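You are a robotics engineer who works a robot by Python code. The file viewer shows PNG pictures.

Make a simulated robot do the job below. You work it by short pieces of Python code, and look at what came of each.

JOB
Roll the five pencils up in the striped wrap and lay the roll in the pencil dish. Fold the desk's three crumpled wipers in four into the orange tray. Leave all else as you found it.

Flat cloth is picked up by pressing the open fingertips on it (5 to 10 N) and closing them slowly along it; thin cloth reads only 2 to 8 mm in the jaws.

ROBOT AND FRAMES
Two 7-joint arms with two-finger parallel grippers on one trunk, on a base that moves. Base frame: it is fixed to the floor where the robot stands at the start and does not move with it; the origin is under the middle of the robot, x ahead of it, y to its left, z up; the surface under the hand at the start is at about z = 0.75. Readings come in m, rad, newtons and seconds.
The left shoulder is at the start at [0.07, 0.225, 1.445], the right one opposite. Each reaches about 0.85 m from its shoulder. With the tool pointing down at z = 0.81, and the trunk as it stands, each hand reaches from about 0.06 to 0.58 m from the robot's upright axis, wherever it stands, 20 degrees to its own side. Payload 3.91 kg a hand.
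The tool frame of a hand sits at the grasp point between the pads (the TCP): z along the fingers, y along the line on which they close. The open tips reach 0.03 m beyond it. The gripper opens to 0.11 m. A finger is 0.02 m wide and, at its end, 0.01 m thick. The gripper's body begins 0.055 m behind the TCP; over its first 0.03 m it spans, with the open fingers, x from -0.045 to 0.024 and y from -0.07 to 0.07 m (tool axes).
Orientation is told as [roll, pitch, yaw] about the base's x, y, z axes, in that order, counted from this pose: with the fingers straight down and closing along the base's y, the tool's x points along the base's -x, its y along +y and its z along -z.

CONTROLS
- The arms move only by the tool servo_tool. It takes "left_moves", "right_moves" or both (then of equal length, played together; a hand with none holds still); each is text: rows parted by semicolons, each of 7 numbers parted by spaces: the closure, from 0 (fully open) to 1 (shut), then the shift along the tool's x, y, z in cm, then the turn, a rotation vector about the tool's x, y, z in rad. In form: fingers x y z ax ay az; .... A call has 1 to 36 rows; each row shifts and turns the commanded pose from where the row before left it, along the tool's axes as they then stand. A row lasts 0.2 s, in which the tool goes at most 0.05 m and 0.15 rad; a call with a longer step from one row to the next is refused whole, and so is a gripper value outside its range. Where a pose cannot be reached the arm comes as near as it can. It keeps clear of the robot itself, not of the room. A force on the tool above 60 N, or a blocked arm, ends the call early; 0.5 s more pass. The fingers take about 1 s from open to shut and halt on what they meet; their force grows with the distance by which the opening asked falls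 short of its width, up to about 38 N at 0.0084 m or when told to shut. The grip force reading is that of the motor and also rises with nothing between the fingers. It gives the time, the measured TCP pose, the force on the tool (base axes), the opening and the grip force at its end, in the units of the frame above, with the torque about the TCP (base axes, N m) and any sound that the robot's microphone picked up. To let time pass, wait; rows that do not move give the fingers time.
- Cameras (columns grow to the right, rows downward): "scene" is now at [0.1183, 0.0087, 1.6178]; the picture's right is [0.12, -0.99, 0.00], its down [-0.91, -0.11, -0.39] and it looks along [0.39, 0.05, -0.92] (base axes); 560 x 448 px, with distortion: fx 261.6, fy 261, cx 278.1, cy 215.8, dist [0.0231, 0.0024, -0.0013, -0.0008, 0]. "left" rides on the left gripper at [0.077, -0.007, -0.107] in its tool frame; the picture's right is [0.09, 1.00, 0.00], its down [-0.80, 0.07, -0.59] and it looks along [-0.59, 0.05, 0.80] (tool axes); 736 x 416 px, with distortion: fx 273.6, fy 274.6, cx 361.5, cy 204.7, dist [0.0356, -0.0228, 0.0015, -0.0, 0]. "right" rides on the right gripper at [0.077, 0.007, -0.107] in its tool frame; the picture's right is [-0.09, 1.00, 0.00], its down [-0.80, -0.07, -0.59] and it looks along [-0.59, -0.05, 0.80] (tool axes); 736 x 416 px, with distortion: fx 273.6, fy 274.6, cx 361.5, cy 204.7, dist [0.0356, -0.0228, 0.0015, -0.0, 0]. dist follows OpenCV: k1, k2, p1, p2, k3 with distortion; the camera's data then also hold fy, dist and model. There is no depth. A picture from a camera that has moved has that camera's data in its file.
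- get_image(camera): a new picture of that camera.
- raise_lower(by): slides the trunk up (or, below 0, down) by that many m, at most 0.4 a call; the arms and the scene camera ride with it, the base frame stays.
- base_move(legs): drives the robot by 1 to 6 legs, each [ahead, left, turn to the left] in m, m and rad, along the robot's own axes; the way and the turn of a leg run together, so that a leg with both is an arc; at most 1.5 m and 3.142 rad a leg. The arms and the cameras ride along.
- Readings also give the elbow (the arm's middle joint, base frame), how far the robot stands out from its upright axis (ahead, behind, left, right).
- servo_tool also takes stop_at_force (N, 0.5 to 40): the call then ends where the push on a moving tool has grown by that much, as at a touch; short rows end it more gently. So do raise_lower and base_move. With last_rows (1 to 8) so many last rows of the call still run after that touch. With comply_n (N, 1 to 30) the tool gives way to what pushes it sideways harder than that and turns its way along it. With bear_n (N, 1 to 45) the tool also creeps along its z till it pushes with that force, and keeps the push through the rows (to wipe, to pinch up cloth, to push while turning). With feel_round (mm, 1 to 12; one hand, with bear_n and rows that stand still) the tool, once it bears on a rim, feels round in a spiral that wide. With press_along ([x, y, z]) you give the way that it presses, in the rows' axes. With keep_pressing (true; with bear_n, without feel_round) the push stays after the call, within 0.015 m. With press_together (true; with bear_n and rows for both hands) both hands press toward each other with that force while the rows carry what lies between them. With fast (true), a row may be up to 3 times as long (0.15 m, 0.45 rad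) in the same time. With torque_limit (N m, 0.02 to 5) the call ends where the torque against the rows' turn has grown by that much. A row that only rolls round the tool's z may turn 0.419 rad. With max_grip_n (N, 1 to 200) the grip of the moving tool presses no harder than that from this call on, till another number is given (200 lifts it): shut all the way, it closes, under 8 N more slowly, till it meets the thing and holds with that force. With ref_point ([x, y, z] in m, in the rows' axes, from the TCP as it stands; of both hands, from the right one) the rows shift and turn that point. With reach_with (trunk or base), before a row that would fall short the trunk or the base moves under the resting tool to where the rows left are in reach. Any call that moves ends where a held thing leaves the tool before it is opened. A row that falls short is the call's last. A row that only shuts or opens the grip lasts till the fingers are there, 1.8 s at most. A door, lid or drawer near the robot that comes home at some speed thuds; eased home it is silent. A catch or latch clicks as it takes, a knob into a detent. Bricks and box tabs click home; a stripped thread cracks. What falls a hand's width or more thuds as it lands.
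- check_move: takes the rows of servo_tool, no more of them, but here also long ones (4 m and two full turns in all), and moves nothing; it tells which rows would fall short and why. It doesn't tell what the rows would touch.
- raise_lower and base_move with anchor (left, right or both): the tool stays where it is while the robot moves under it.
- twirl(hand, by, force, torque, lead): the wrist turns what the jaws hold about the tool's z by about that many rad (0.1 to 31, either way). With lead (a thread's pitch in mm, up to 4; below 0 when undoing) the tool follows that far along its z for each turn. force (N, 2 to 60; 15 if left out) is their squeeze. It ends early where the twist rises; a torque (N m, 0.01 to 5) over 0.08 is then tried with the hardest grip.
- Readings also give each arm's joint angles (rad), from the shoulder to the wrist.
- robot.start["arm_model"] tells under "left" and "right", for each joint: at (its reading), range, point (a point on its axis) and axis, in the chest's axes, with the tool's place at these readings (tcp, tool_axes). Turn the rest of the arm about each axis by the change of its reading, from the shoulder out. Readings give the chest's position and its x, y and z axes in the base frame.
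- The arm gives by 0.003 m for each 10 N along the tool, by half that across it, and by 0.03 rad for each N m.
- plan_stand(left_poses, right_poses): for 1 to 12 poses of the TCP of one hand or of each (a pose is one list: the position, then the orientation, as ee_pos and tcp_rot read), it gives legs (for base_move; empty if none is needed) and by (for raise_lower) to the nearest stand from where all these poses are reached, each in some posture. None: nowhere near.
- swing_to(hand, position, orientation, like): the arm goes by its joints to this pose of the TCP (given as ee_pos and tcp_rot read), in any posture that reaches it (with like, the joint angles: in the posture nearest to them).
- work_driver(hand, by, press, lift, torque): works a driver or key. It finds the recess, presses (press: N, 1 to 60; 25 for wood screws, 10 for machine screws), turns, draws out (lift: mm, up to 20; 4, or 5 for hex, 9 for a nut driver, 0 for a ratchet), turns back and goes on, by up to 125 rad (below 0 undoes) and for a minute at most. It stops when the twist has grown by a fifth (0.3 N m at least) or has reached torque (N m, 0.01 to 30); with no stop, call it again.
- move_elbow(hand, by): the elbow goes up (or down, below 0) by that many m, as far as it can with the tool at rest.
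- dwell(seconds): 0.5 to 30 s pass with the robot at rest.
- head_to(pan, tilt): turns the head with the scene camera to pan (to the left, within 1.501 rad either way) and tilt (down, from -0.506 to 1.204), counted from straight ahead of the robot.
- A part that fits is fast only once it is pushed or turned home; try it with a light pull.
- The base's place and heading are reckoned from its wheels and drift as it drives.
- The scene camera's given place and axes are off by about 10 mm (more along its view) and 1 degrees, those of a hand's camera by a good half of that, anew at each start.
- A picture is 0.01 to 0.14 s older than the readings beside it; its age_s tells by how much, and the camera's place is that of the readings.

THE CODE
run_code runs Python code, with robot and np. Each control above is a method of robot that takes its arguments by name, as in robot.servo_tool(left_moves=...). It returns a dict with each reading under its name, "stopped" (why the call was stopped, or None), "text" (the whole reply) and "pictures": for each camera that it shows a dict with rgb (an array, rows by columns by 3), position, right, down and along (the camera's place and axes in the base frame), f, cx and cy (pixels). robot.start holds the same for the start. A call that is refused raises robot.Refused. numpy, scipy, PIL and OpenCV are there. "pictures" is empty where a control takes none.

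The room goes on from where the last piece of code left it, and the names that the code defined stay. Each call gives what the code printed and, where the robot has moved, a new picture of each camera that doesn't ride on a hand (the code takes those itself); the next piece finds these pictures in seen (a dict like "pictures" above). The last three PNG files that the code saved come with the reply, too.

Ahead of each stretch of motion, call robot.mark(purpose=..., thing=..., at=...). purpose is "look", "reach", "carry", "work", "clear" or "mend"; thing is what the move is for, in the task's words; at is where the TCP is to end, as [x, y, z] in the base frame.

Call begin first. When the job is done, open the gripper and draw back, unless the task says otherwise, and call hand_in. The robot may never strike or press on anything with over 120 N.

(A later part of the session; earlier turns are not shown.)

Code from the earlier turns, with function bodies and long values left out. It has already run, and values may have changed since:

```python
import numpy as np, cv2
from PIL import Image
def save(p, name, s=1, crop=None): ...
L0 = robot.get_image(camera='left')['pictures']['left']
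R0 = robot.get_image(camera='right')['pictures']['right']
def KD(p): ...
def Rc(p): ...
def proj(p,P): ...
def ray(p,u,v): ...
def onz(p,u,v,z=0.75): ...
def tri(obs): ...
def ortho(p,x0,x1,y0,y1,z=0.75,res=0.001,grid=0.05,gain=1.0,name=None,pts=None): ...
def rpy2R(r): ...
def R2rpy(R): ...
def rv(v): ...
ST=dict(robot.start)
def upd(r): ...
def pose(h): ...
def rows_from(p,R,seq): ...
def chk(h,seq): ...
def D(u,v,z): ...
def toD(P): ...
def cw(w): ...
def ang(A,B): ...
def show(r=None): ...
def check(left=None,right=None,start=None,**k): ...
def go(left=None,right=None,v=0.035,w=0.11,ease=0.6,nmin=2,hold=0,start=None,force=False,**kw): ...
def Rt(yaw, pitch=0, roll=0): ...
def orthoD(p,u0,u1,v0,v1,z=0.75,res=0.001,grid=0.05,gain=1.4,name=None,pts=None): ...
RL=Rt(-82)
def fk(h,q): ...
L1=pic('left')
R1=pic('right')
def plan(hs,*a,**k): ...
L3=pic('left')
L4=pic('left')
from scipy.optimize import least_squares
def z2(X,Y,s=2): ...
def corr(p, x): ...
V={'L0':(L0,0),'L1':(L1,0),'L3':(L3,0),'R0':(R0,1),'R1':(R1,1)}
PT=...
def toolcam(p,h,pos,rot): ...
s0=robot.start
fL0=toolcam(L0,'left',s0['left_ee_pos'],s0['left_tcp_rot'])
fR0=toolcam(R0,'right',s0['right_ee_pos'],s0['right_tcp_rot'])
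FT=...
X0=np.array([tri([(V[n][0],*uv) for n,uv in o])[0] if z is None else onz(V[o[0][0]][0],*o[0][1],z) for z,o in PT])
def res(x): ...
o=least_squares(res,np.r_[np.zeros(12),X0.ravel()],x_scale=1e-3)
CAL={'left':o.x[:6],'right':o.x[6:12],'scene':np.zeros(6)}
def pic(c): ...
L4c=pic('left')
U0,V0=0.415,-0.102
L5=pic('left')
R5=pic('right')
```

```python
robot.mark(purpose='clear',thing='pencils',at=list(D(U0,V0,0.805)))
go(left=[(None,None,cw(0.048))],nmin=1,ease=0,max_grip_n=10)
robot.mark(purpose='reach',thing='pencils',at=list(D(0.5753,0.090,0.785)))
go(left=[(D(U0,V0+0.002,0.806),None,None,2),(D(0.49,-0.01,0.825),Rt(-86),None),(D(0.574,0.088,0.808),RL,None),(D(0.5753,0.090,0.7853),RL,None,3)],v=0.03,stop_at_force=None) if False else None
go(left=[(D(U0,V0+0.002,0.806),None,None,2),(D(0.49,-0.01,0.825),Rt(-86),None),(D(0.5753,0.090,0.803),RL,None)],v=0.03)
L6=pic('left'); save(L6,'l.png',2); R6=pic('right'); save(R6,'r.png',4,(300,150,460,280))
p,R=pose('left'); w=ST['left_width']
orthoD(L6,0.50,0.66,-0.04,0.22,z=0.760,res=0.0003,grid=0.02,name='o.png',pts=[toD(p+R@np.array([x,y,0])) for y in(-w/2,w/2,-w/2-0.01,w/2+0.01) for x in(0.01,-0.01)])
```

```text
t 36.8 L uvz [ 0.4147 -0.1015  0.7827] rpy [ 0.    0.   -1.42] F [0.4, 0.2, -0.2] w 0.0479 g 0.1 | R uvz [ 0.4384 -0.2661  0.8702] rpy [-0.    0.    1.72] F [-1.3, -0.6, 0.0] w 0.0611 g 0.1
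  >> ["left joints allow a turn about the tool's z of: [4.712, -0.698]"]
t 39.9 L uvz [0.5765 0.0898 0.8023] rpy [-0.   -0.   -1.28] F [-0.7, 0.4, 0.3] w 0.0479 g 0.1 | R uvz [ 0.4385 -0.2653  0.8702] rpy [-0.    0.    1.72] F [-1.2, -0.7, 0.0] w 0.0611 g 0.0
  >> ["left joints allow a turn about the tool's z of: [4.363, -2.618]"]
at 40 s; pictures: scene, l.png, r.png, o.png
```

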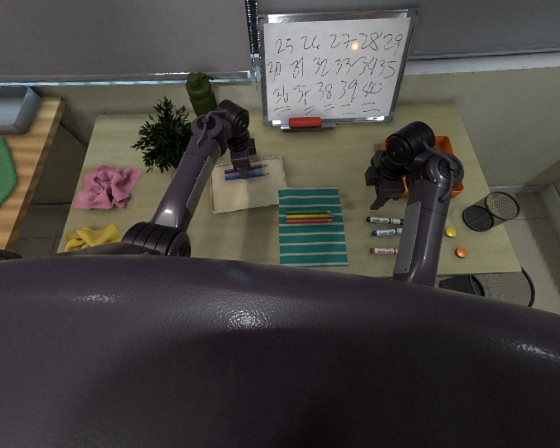

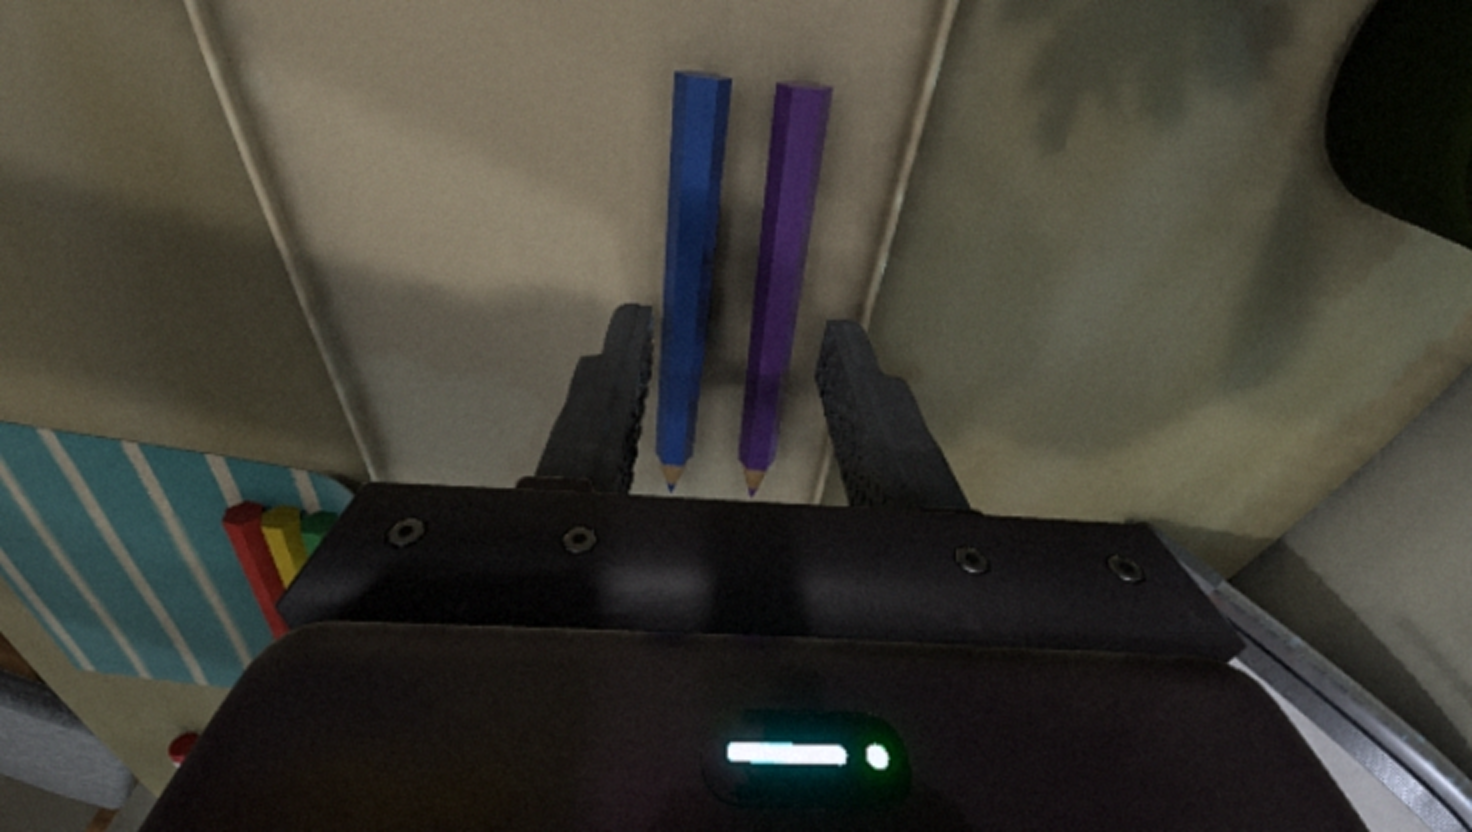

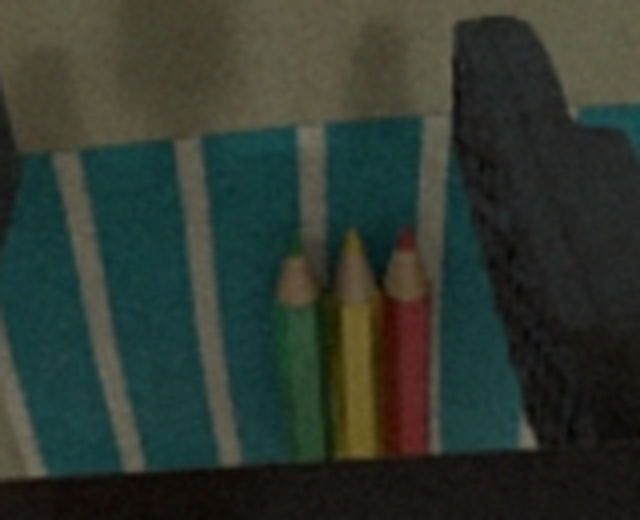

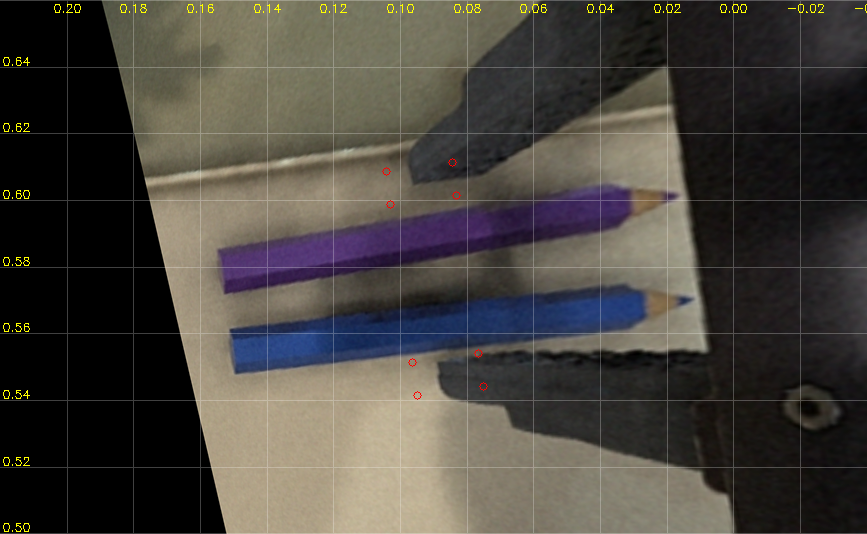

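```python
go(left=[(D(0.5752,0.090,0.7853),RL,None)],v=0.007,ease=0.8)
go(left=[(None,None,cw(0.030),1),(None,None,cw(0.014),1)],ease=0,hold=1,max_grip_n=8)
L7=pic('left'); save(L7,'l0.png',1)
assert 0.021<ST['left_width']<0.027
robot.mark(purpose='carry',thing='pencils',at=list(D(U0,V0,0.7955)))
go(left=[(D(0.574,0.088,0.806),RL,None,3),(D(0.50,0.0,0.826),Rt(-86),None),(D(U0+0.002,V0+0.004,0.812),Rt(-90),None),(D(U0-0.0003,V0,0.7958),Rt(-90),None,3)],v=0.028)
L7=pic('left'); save(L7,'l.png',2); R7=pic('right'); save(R7,'r.png',4,(300,150,460,280))
```

```text
t 40.8 L uvz [0.5742 0.0892 0.7854] rpy [ 0.    0.   -1.28] F [0.6, 0.5, 0.4] w 0.0479 g 0.2 | R uvz [ 0.4386 -0.2654  0.8703] rpy [-0.    0.    1.72] F [-1.2, -0.7, 0.0] w 0.0611 g 0.0
  >> ["left joints allow a turn about the tool's z of: [4.363, -2.269]"]
t 47.6 L uvz [0.5751 0.0891 0.7862] rpy [ 0.    0.   -1.28] F [0.9, 0.2, 0.6] w 0.0244 g 5.4 | R uvz [ 0.4384 -0.2655  0.8703] rpy [-0.    0.    1.72] F [-1.2, -0.7, 0.0] w 0.0611 g 0.1
  >> ["left joints allow a turn about the tool's z of: [4.363, -2.269]"]
t 51.0 L uvz [ 0.4141 -0.1017  0.7953] rpy [ 0.   -0.   -1.42] F [0.7, -0.4, 1.4] w 0.0244 g 5.3 | R uvz [ 0.4384 -0.2661  0.8702] rpy [-0.    0.    1.72] F [-0.7, -0.8, 0.0] w 0.0611 g 0.0
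  >> ["left joints allow a turn about the tool's z of: [4.712, -0.873]"]
at 52 s; pictures: scene, l0.png, l.png, r.png
```

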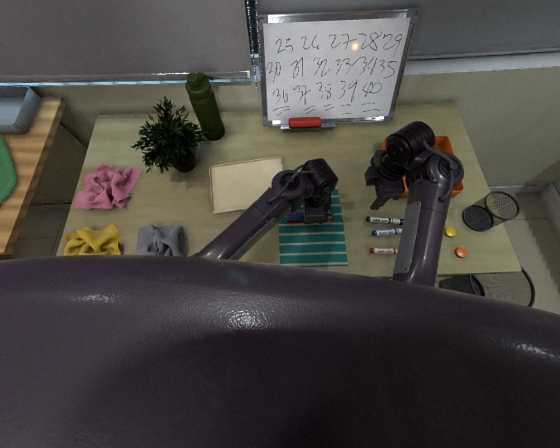

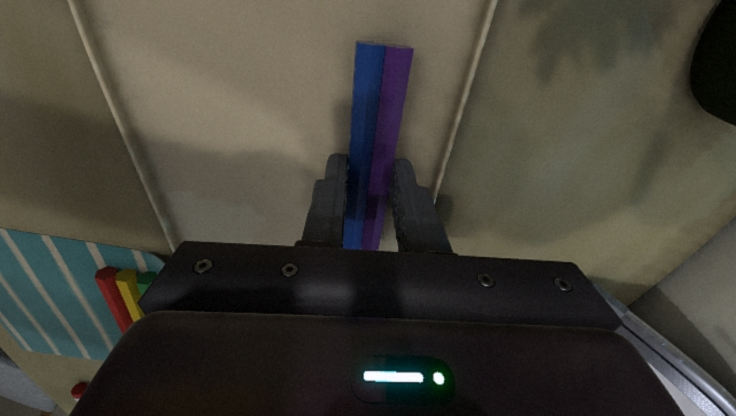

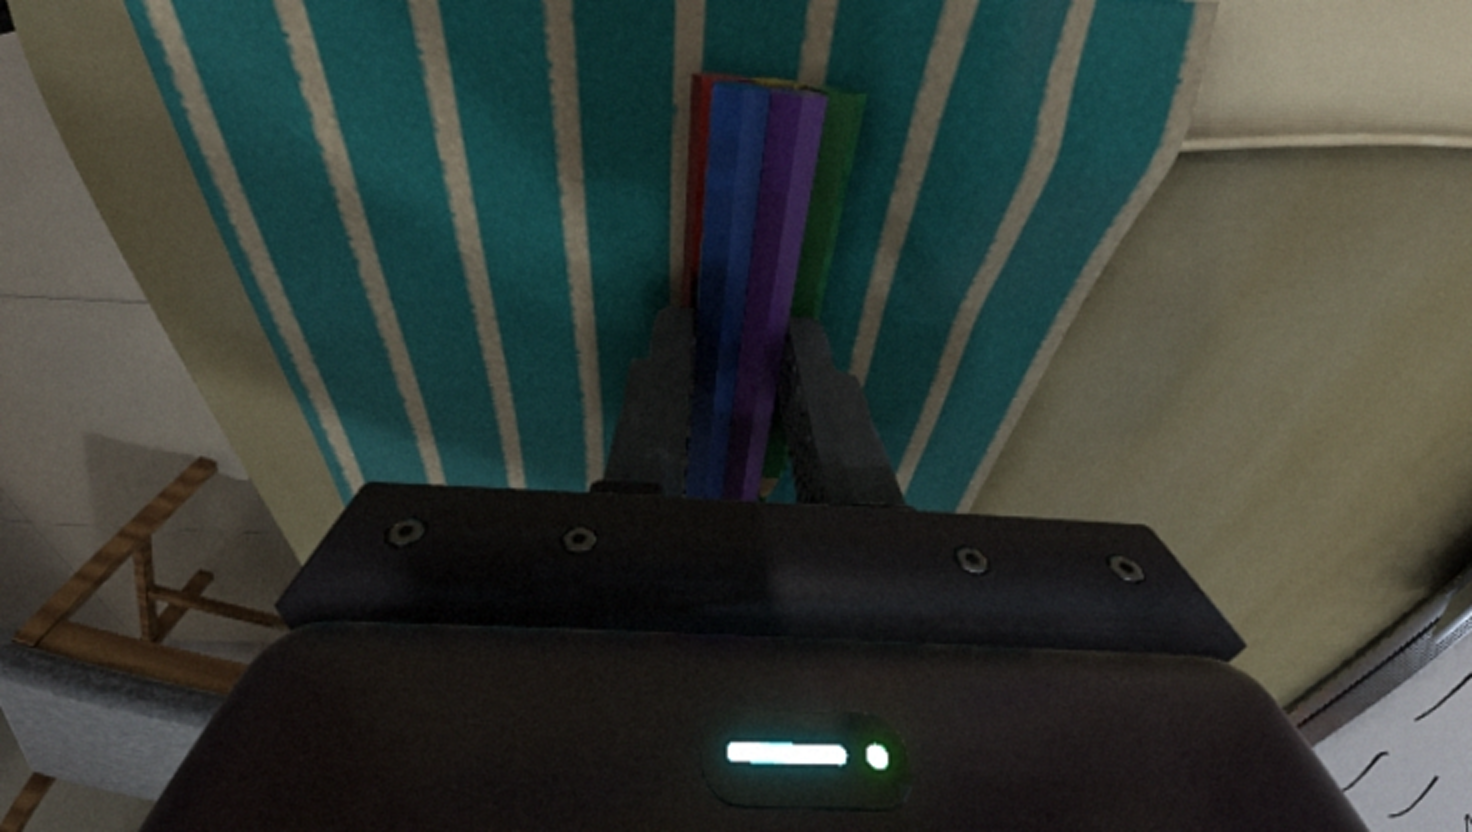

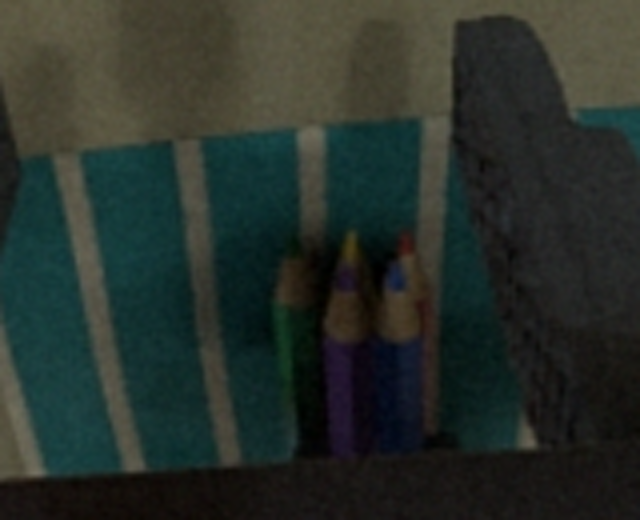

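```python
go(left=[(D(U0+0.0015,V0,0.7948),None,None,2),(None,None,cw(0.032),1)],ease=0,max_grip_n=200)
RLp,RRp=Rt(-90,2),Rt(90,2)
l=[(D(U0+0.002,V0,0.812),None,None,2),(D(0.46,-0.075,0.818),None,cw(0.028)),(D(0.508,-0.063,0.800),RLp,None)]
r=[(D(0.445,-0.262,0.866),None,None,2),(D(0.475,-0.228,0.84),None,cw(0.04)),(D(0.508,-0.184,0.800),RRp,cw(0.028))]
print(check(left=l,right=r))
# the whole fold, checked ahead
def tipP(u,v,z,R): return D(u,v,z)-0.03*R[:,2]
arc=[(0.494,0.754,2),(0.487,0.785,-3),(0.462,0.812,-12),(0.43,0.816,-24),(0.402,0.798,-36),(0.389,0.776,-45)]
fl=[(tipP(u,-0.063,z,Rt(-90,a)),Rt(-90,a),None) for u,z,a in arc]
fr=[(tipP(u,-0.184,z,Rt(90,a)),Rt(90,a),None) for u,z,a in arc]
print(check(left=l+fl,right=r+fr))
robot.mark(purpose='reach',thing='striped wrap',at=list(D(0.508,-0.063,0.782)))
go(left=l,right=r,v=0.025)
L8=pic('left');R8=pic('right');save(L8,'l.png',2);save(R8,'r.png',2)
```

```text
t 55.3 L uvz [ 0.4165 -0.1021  0.7946] rpy [ 0.   -0.   -1.42] F [-0.3, 0.2, 0.7] w 0.0323 g 0.1 | R uvz [ 0.4384 -0.2661  0.8702] rpy [-0.    0.    1.72] F [-0.7, -0.7, 0.0] w 0.0611 g 0.1
  >> ["left joints allow a turn about the tool's z of: [4.712, -0.873]"]
[6 rows] every row is in reach
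[14 rows] every row is in reach
t 57.3 L uvz [ 0.5083 -0.0625  0.7998] rpy [-0.04  0.   -1.42] F [-1.6, -0.7, 0.2] w 0.0284 g 0.0 | R uvz [ 0.5079 -0.184   0.8   ] rpy [0.04 0.   1.72] F [-0.1, -1.7, 1.1] w 0.0281 g 0.0
  >> ["left joints allow a turn about the tool's z of: [2.967, 0.0]", "right joints allow a turn about the tool's z of: [2.443, -2.793]"]
at 57 s; pictures: scene, l.png, r.png
```

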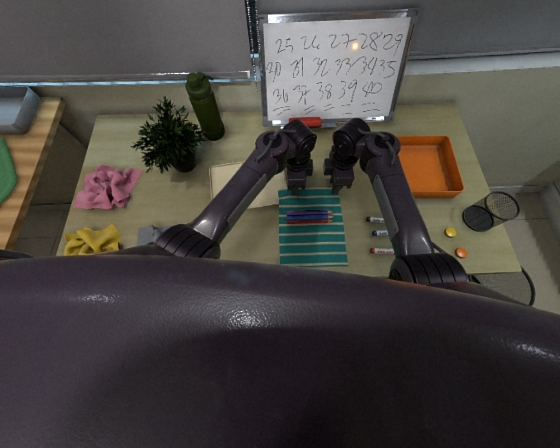

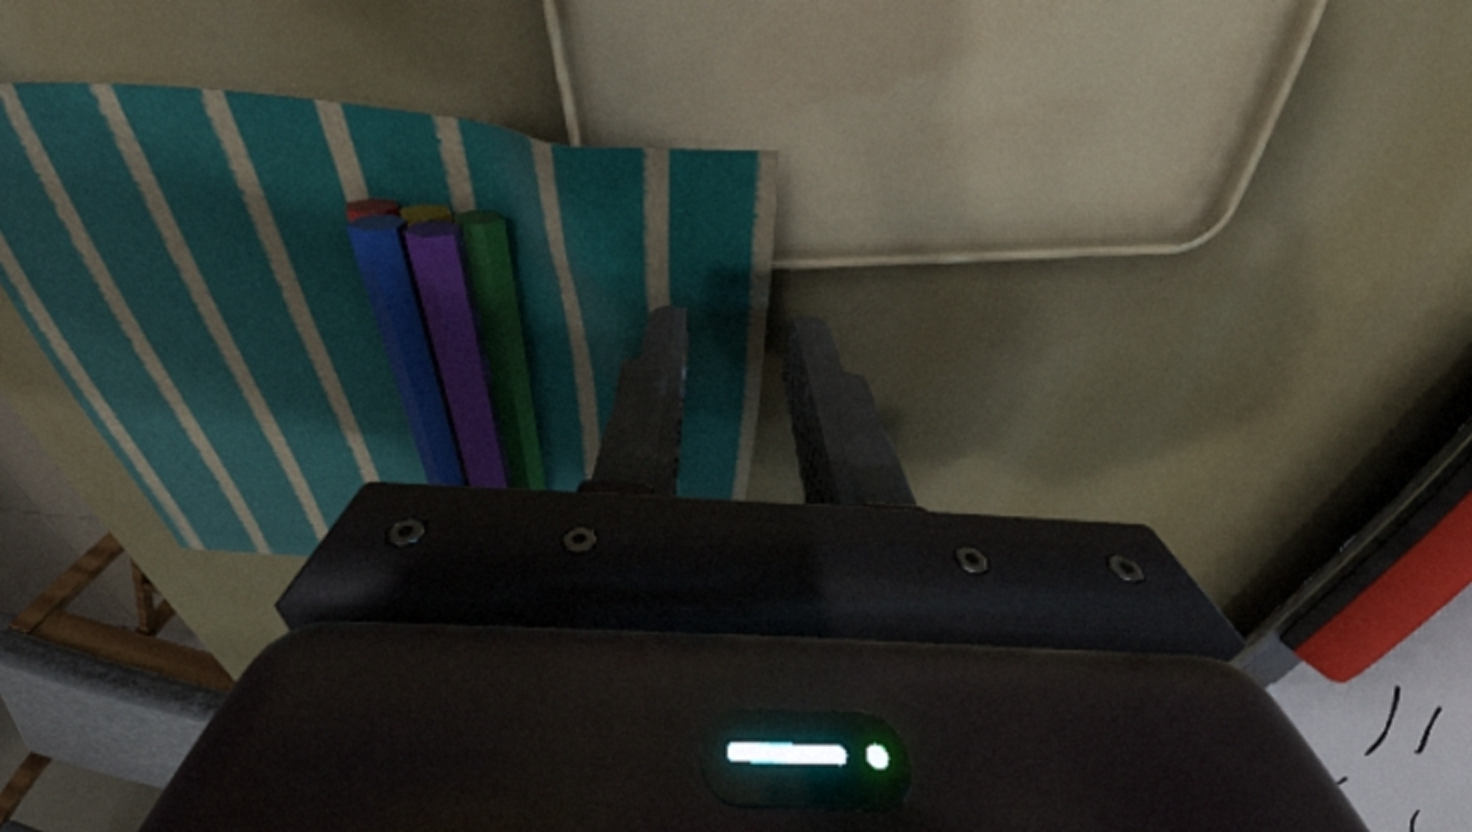

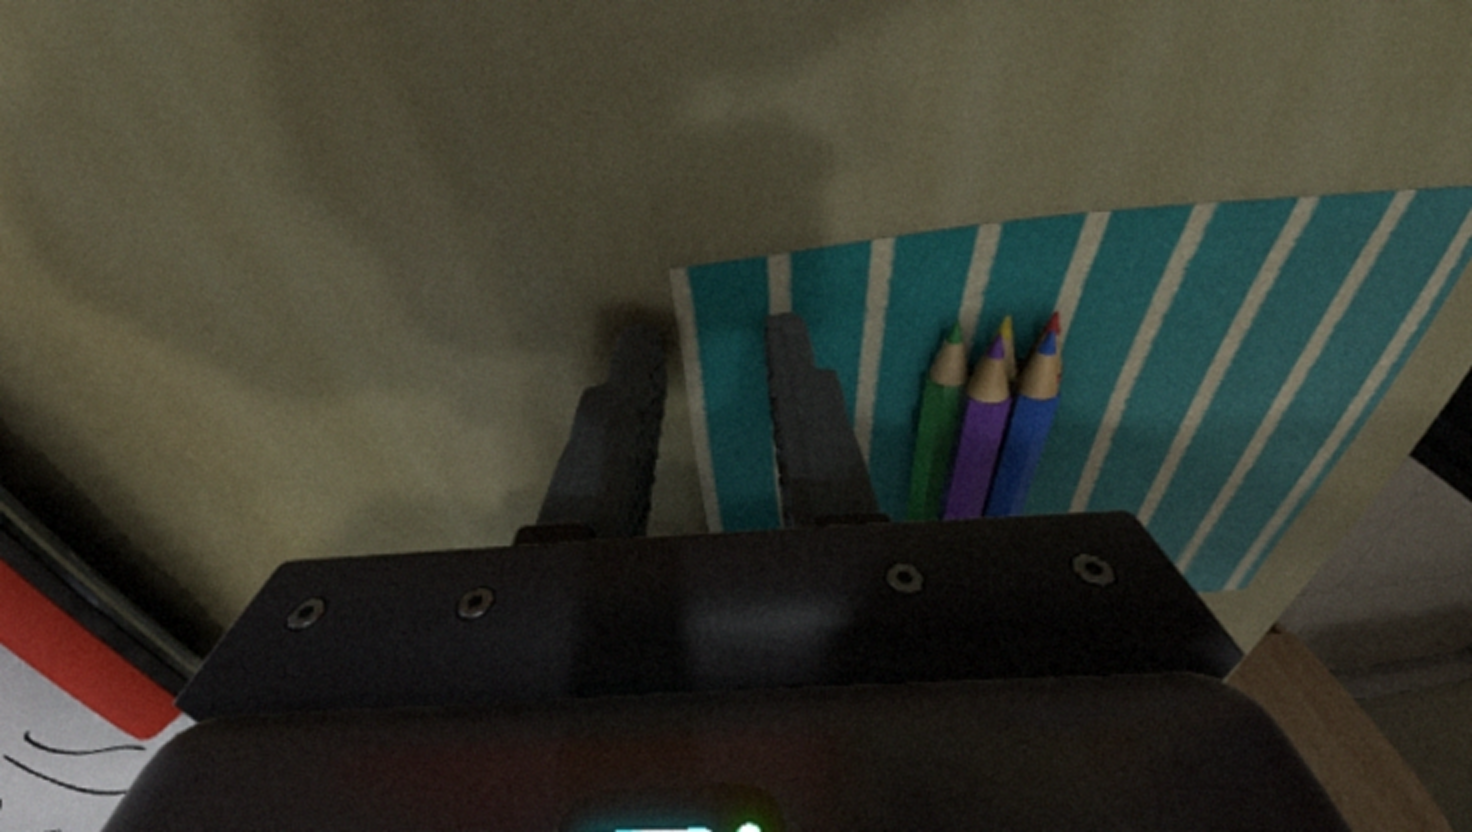

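```python
VL,VR=-0.066,-0.187
go(left=[(D(0.5085,VL,0.7795),RLp,None)],right=[(D(0.5085,VR,0.7795),RRp,None)],v=0.005,ease=0.9,hold=2)
L9=pic('left');R9=pic('right');save(L9,'l.png',3,(200,40,560,260));save(R9,'r.png',3,(200,60,560,280))
```

```text
t 58.7 L uvz [ 0.5086 -0.0659  0.7808] rpy [-0.03  0.   -1.42] F [0.4, 2.1, 6.4] w 0.0281 g 0.1 | R uvz [ 0.5081 -0.1859  0.7803] rpy [0.03 0.   1.73] F [-0.7, -2.0, 4.7] w 0.0281 g 0.2
  >> ["left joints allow a turn about the tool's z of: [2.967, -0.175]", "right joints allow a turn about the tool's z of: [2.094, -2.793]"]
at 59 s; pictures: scene, l.png, r.png
```

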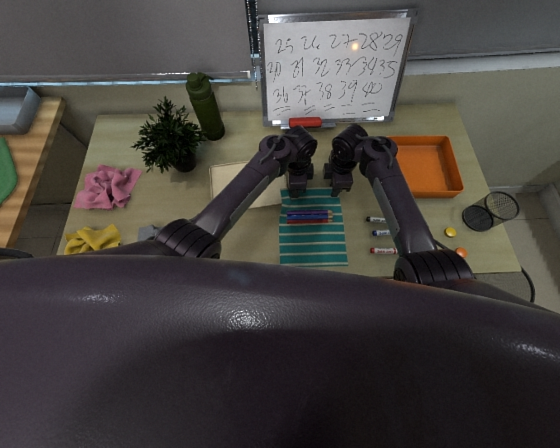

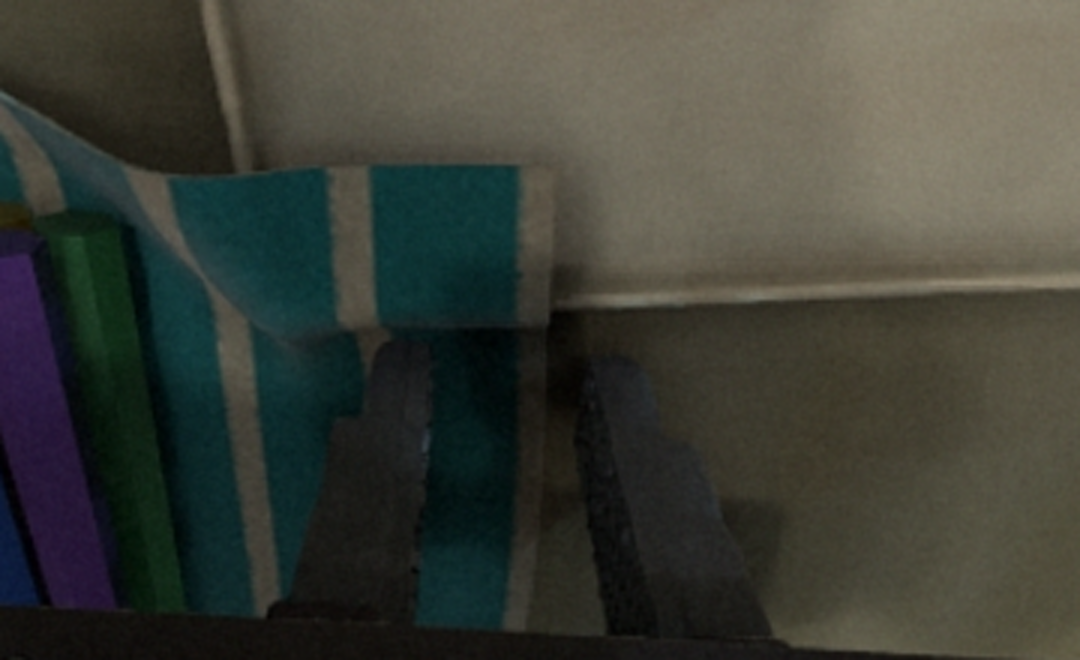

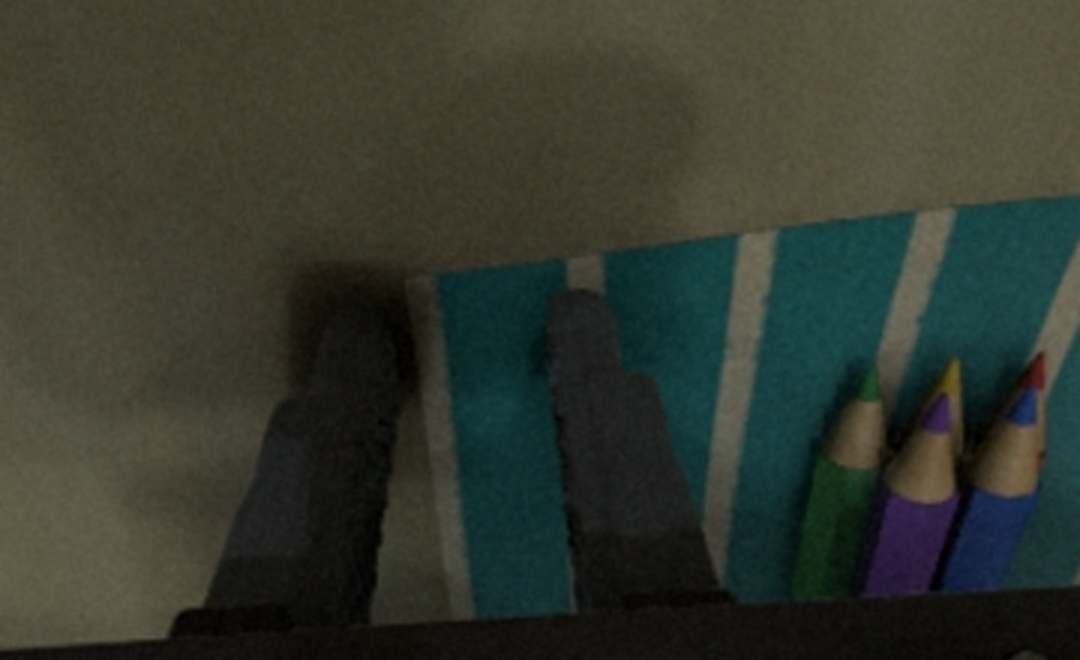

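```python
pl,Rl=pose('left');pr,Rr=pose('right')
dd=D(-0.012,0,0)
go(left=[(pl+dd,Rl,1.0,8)],right=[(pr+dd,Rr,1.0,8)],ease=0,hold=3)
L9=pic('left');R9=pic('right');save(L9,'l.png',3,(200,40,560,260));save(R9,'r.png',3,(200,60,560,280))
```

```text
t 61.0 L uvz [ 0.4977 -0.0664  0.781 ] rpy [-0.03  0.   -1.42] F [0.9, 1.0, 4.0] w 0.0017 g 31.8 | R uvz [ 0.497  -0.1866  0.7806] rpy [ 0.03 -0.    1.73] F [0.7, 0.4, 3.7] w 0.0066 g 12.5
  >> ["left joints allow a turn about the tool's z of: [2.793, 0.0]", "right joints allow a turn about the tool's z of: [2.269, -2.793]"]
at 61 s; pictures: scene, l.png, r.png
```

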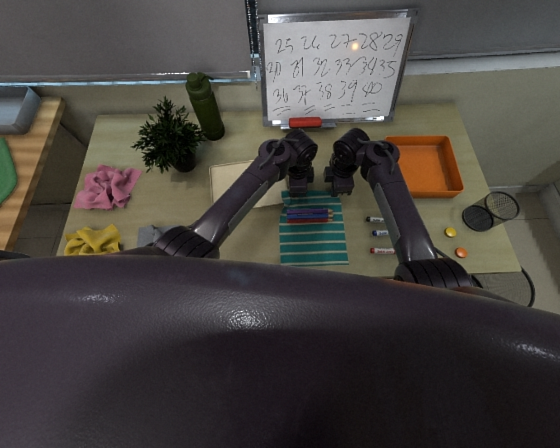

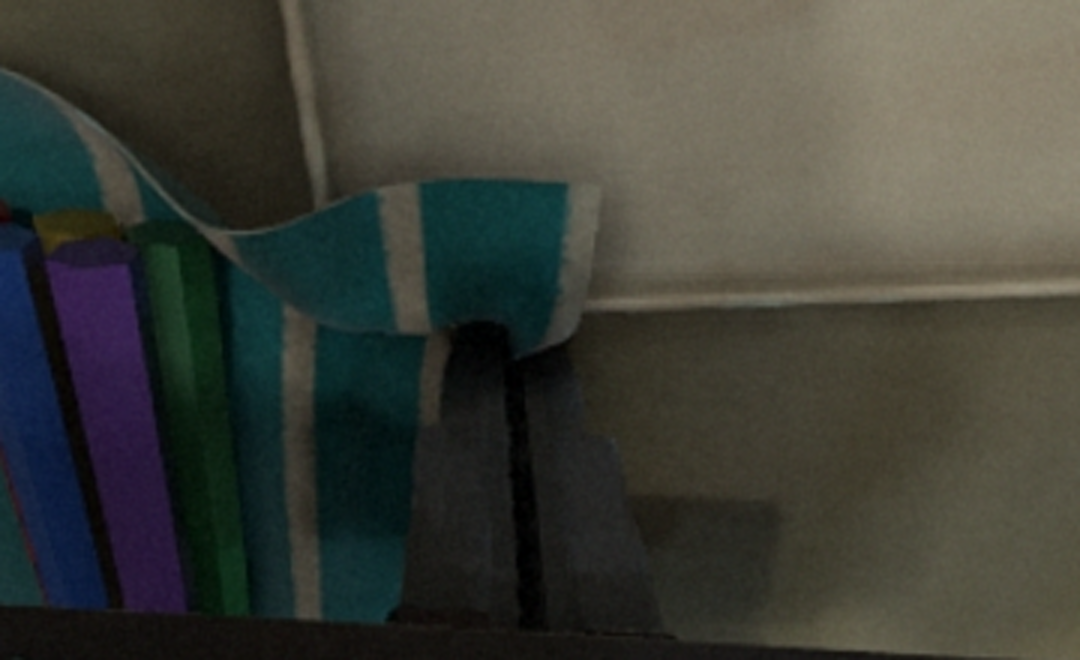

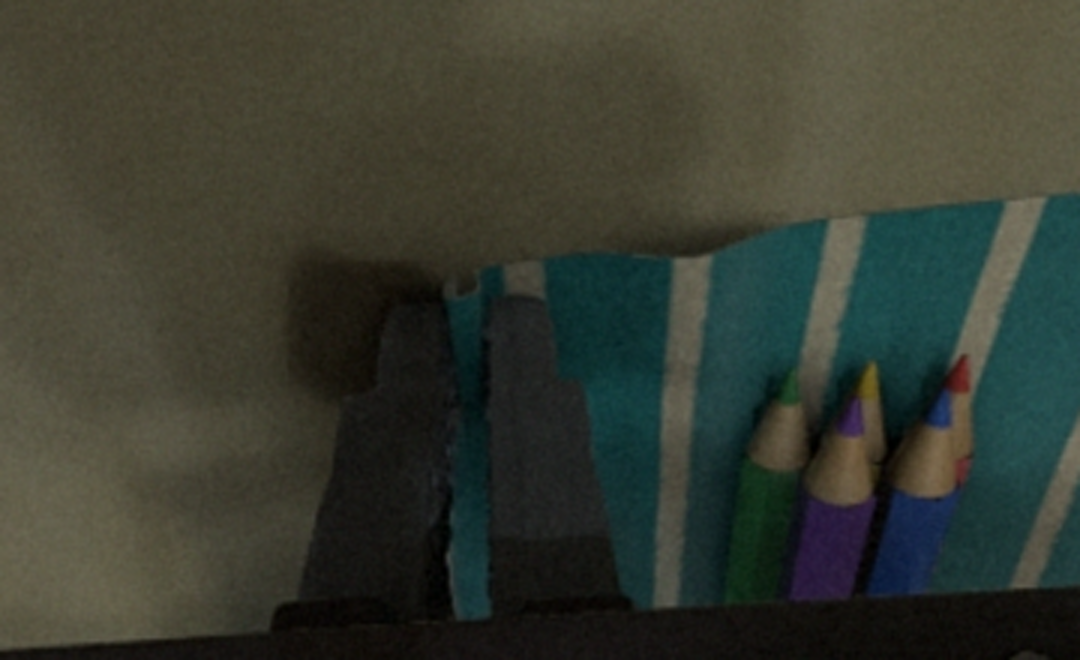

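```python
def enh(p,name,s=3,crop=None,g=0.65):
    im=p['rgb'].astype(np.float32)/255
    if crop: im=im[crop[1]:crop[3],crop[0]:crop[2]]
    im=np.clip(im/np.percentile(im,99.5),0,1)**g
    im=cv2.resize(im,None,fx=s,fy=s,interpolation=cv2.INTER_CUBIC)
    out=np.clip(im*255,0,255).astype(np.uint8)
    if name: Image.fromarray(out).save(name)
    return out
def avg(c,n=6):
    ps=[pic(c) for _ in range(n)]; p=dict(ps[-1]); p['rgb']=np.mean([q['rgb'] for q in ps],0).astype(np.uint8); return p
show(upd(robot.dwell(seconds=0.5)))
L9=avg('left');R9=avg('right');S9=avg('scene')
enh(L9,'l.png',5,(250,70,460,250));enh(R9,'r.png',5,(280,100,490,280));enh(S9,'s.png',7,(200,140,370,275))
```

```text
t 61.5 L uvz [ 0.4977 -0.0664  0.781 ] rpy [-0.03  0.   -1.42] F [1.1, 1.1, 3.9] w 0.0017 g 31.8 | R uvz [ 0.497  -0.1866  0.7806] rpy [ 0.03 -0.    1.73] F [0.8, 0.4, 3.7] w 0.0066 g 12.1
at 62 s; pictures: scene, l.png, r.png, s.png
```

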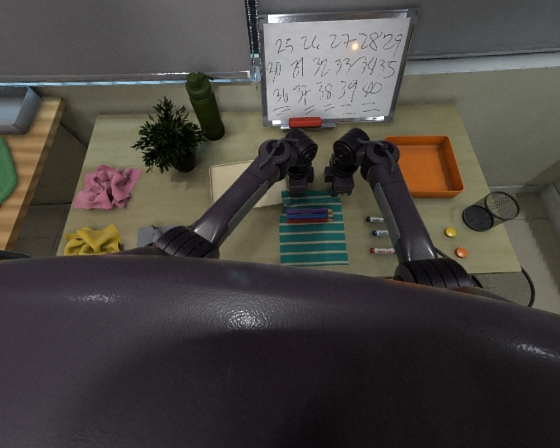

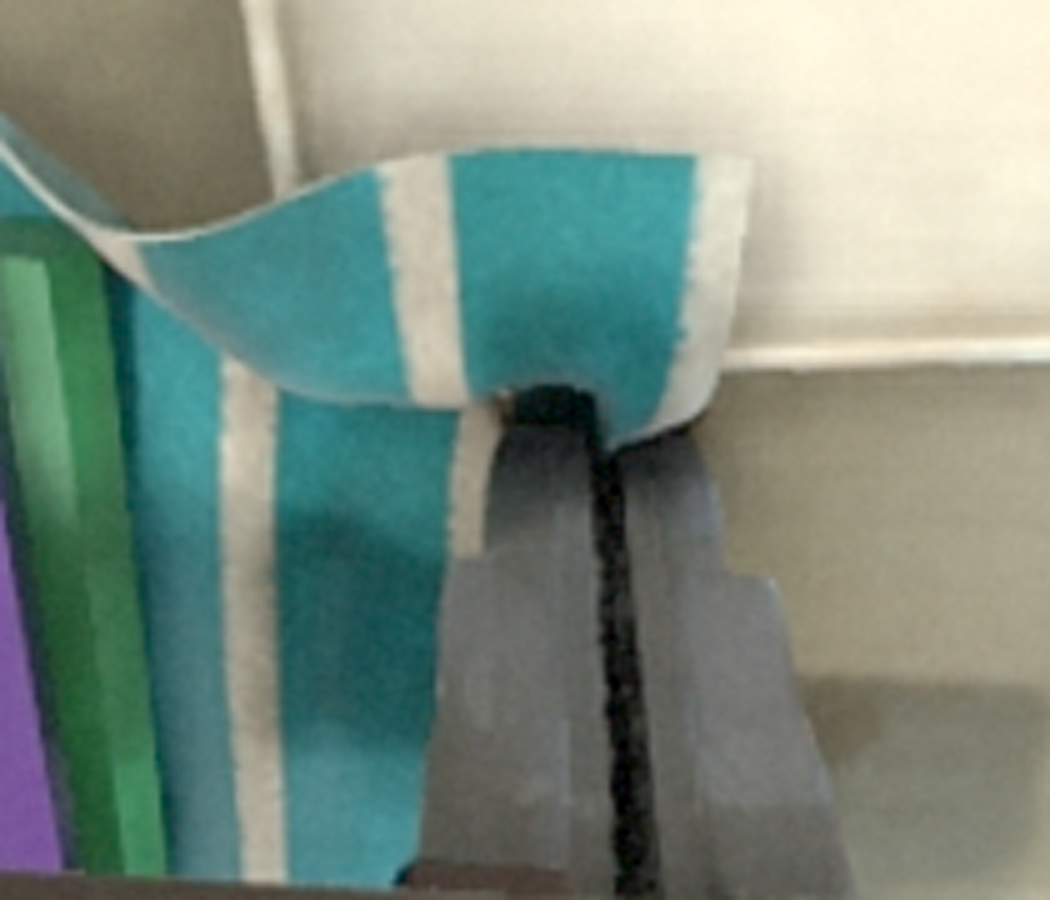

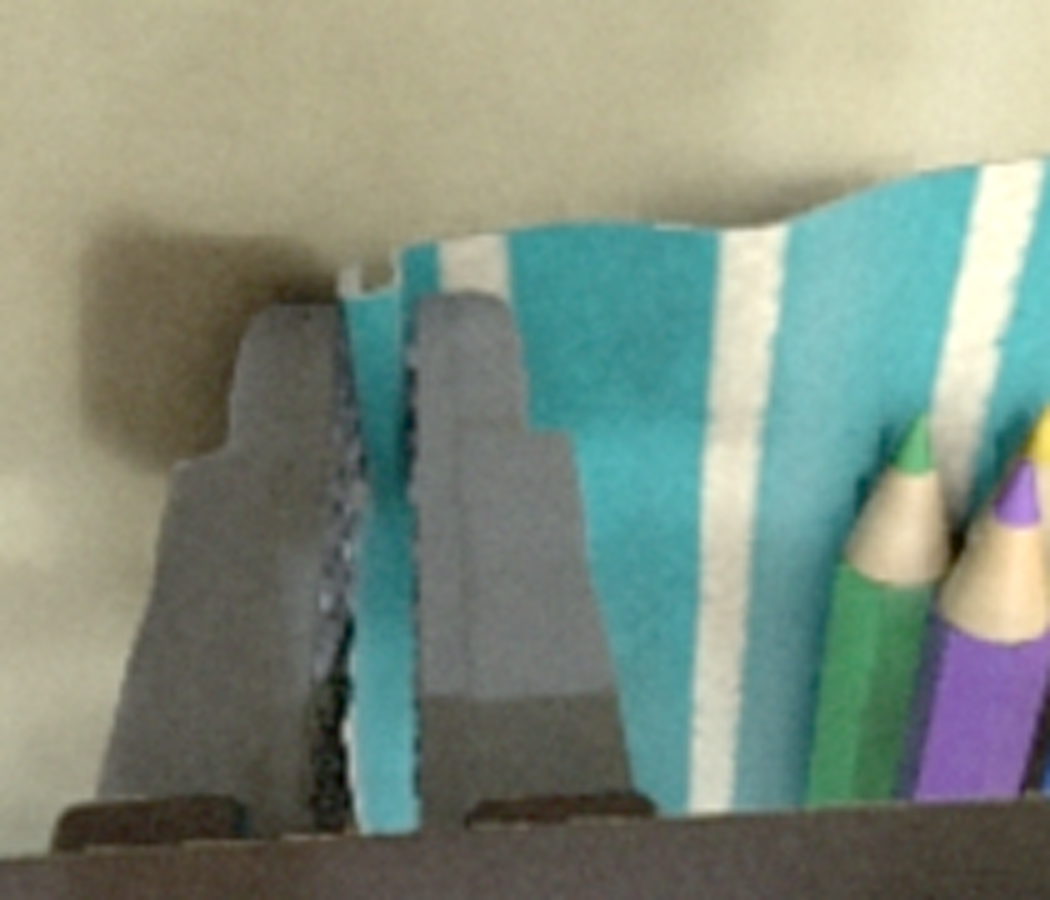

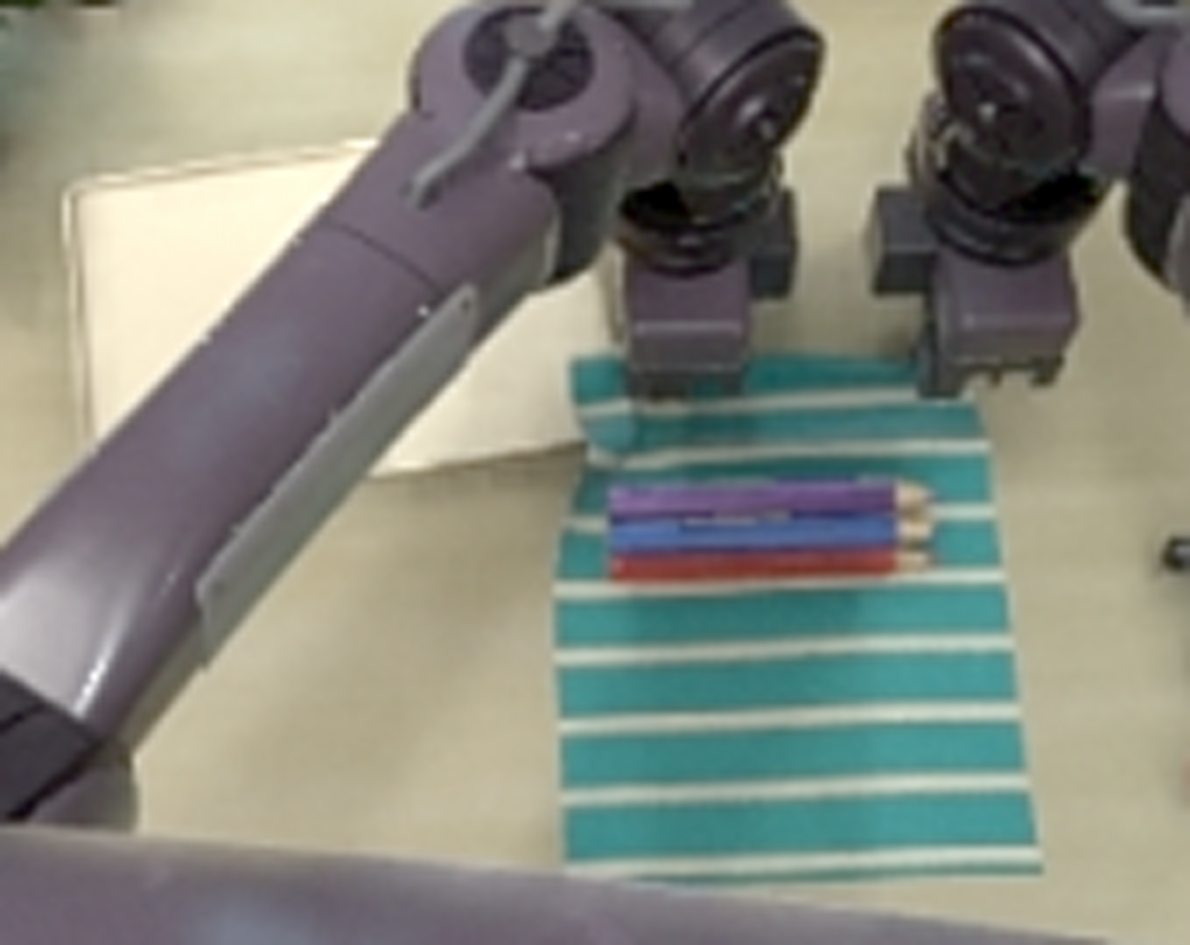

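```python
robot.mark(purpose='work',thing='striped wrap',at=list(D(0.495,VL,0.803)))
go(left=[(D(0.496,VL,0.802),Rt(-90,0),1.0)],right=[(D(0.495,VR,0.802),Rt(90,0),1.0)],v=0.006,ease=0.8)
L9=avg('left',3);R9=avg('right',3);S9=avg('scene',3)
enh(L9,'l.png',4,(200,30,480,250));enh(R9,'r.png',4,(260,70,540,280));enh(S9,'s.png',7,(200,140,370,275))
```

```text
t 62.8 L uvz [ 0.4947 -0.0658  0.7998] rpy [-0.    0.   -1.42] F [-0.1, 0.1, -0.5] w 0.0017 g 32.1 | R uvz [ 0.4943 -0.1869  0.8009] rpy [0.   0.   1.72] F [-0.2, -1.0, 1.6] w 0.0066 g 12.0
  >> ["left joints allow a turn about the tool's z of: [2.967, -0.349]", "right joints allow a turn about the tool's z of: [2.618, -2.793]"]
at 63 s; pictures: scene, l.png, r.png, s.png
```

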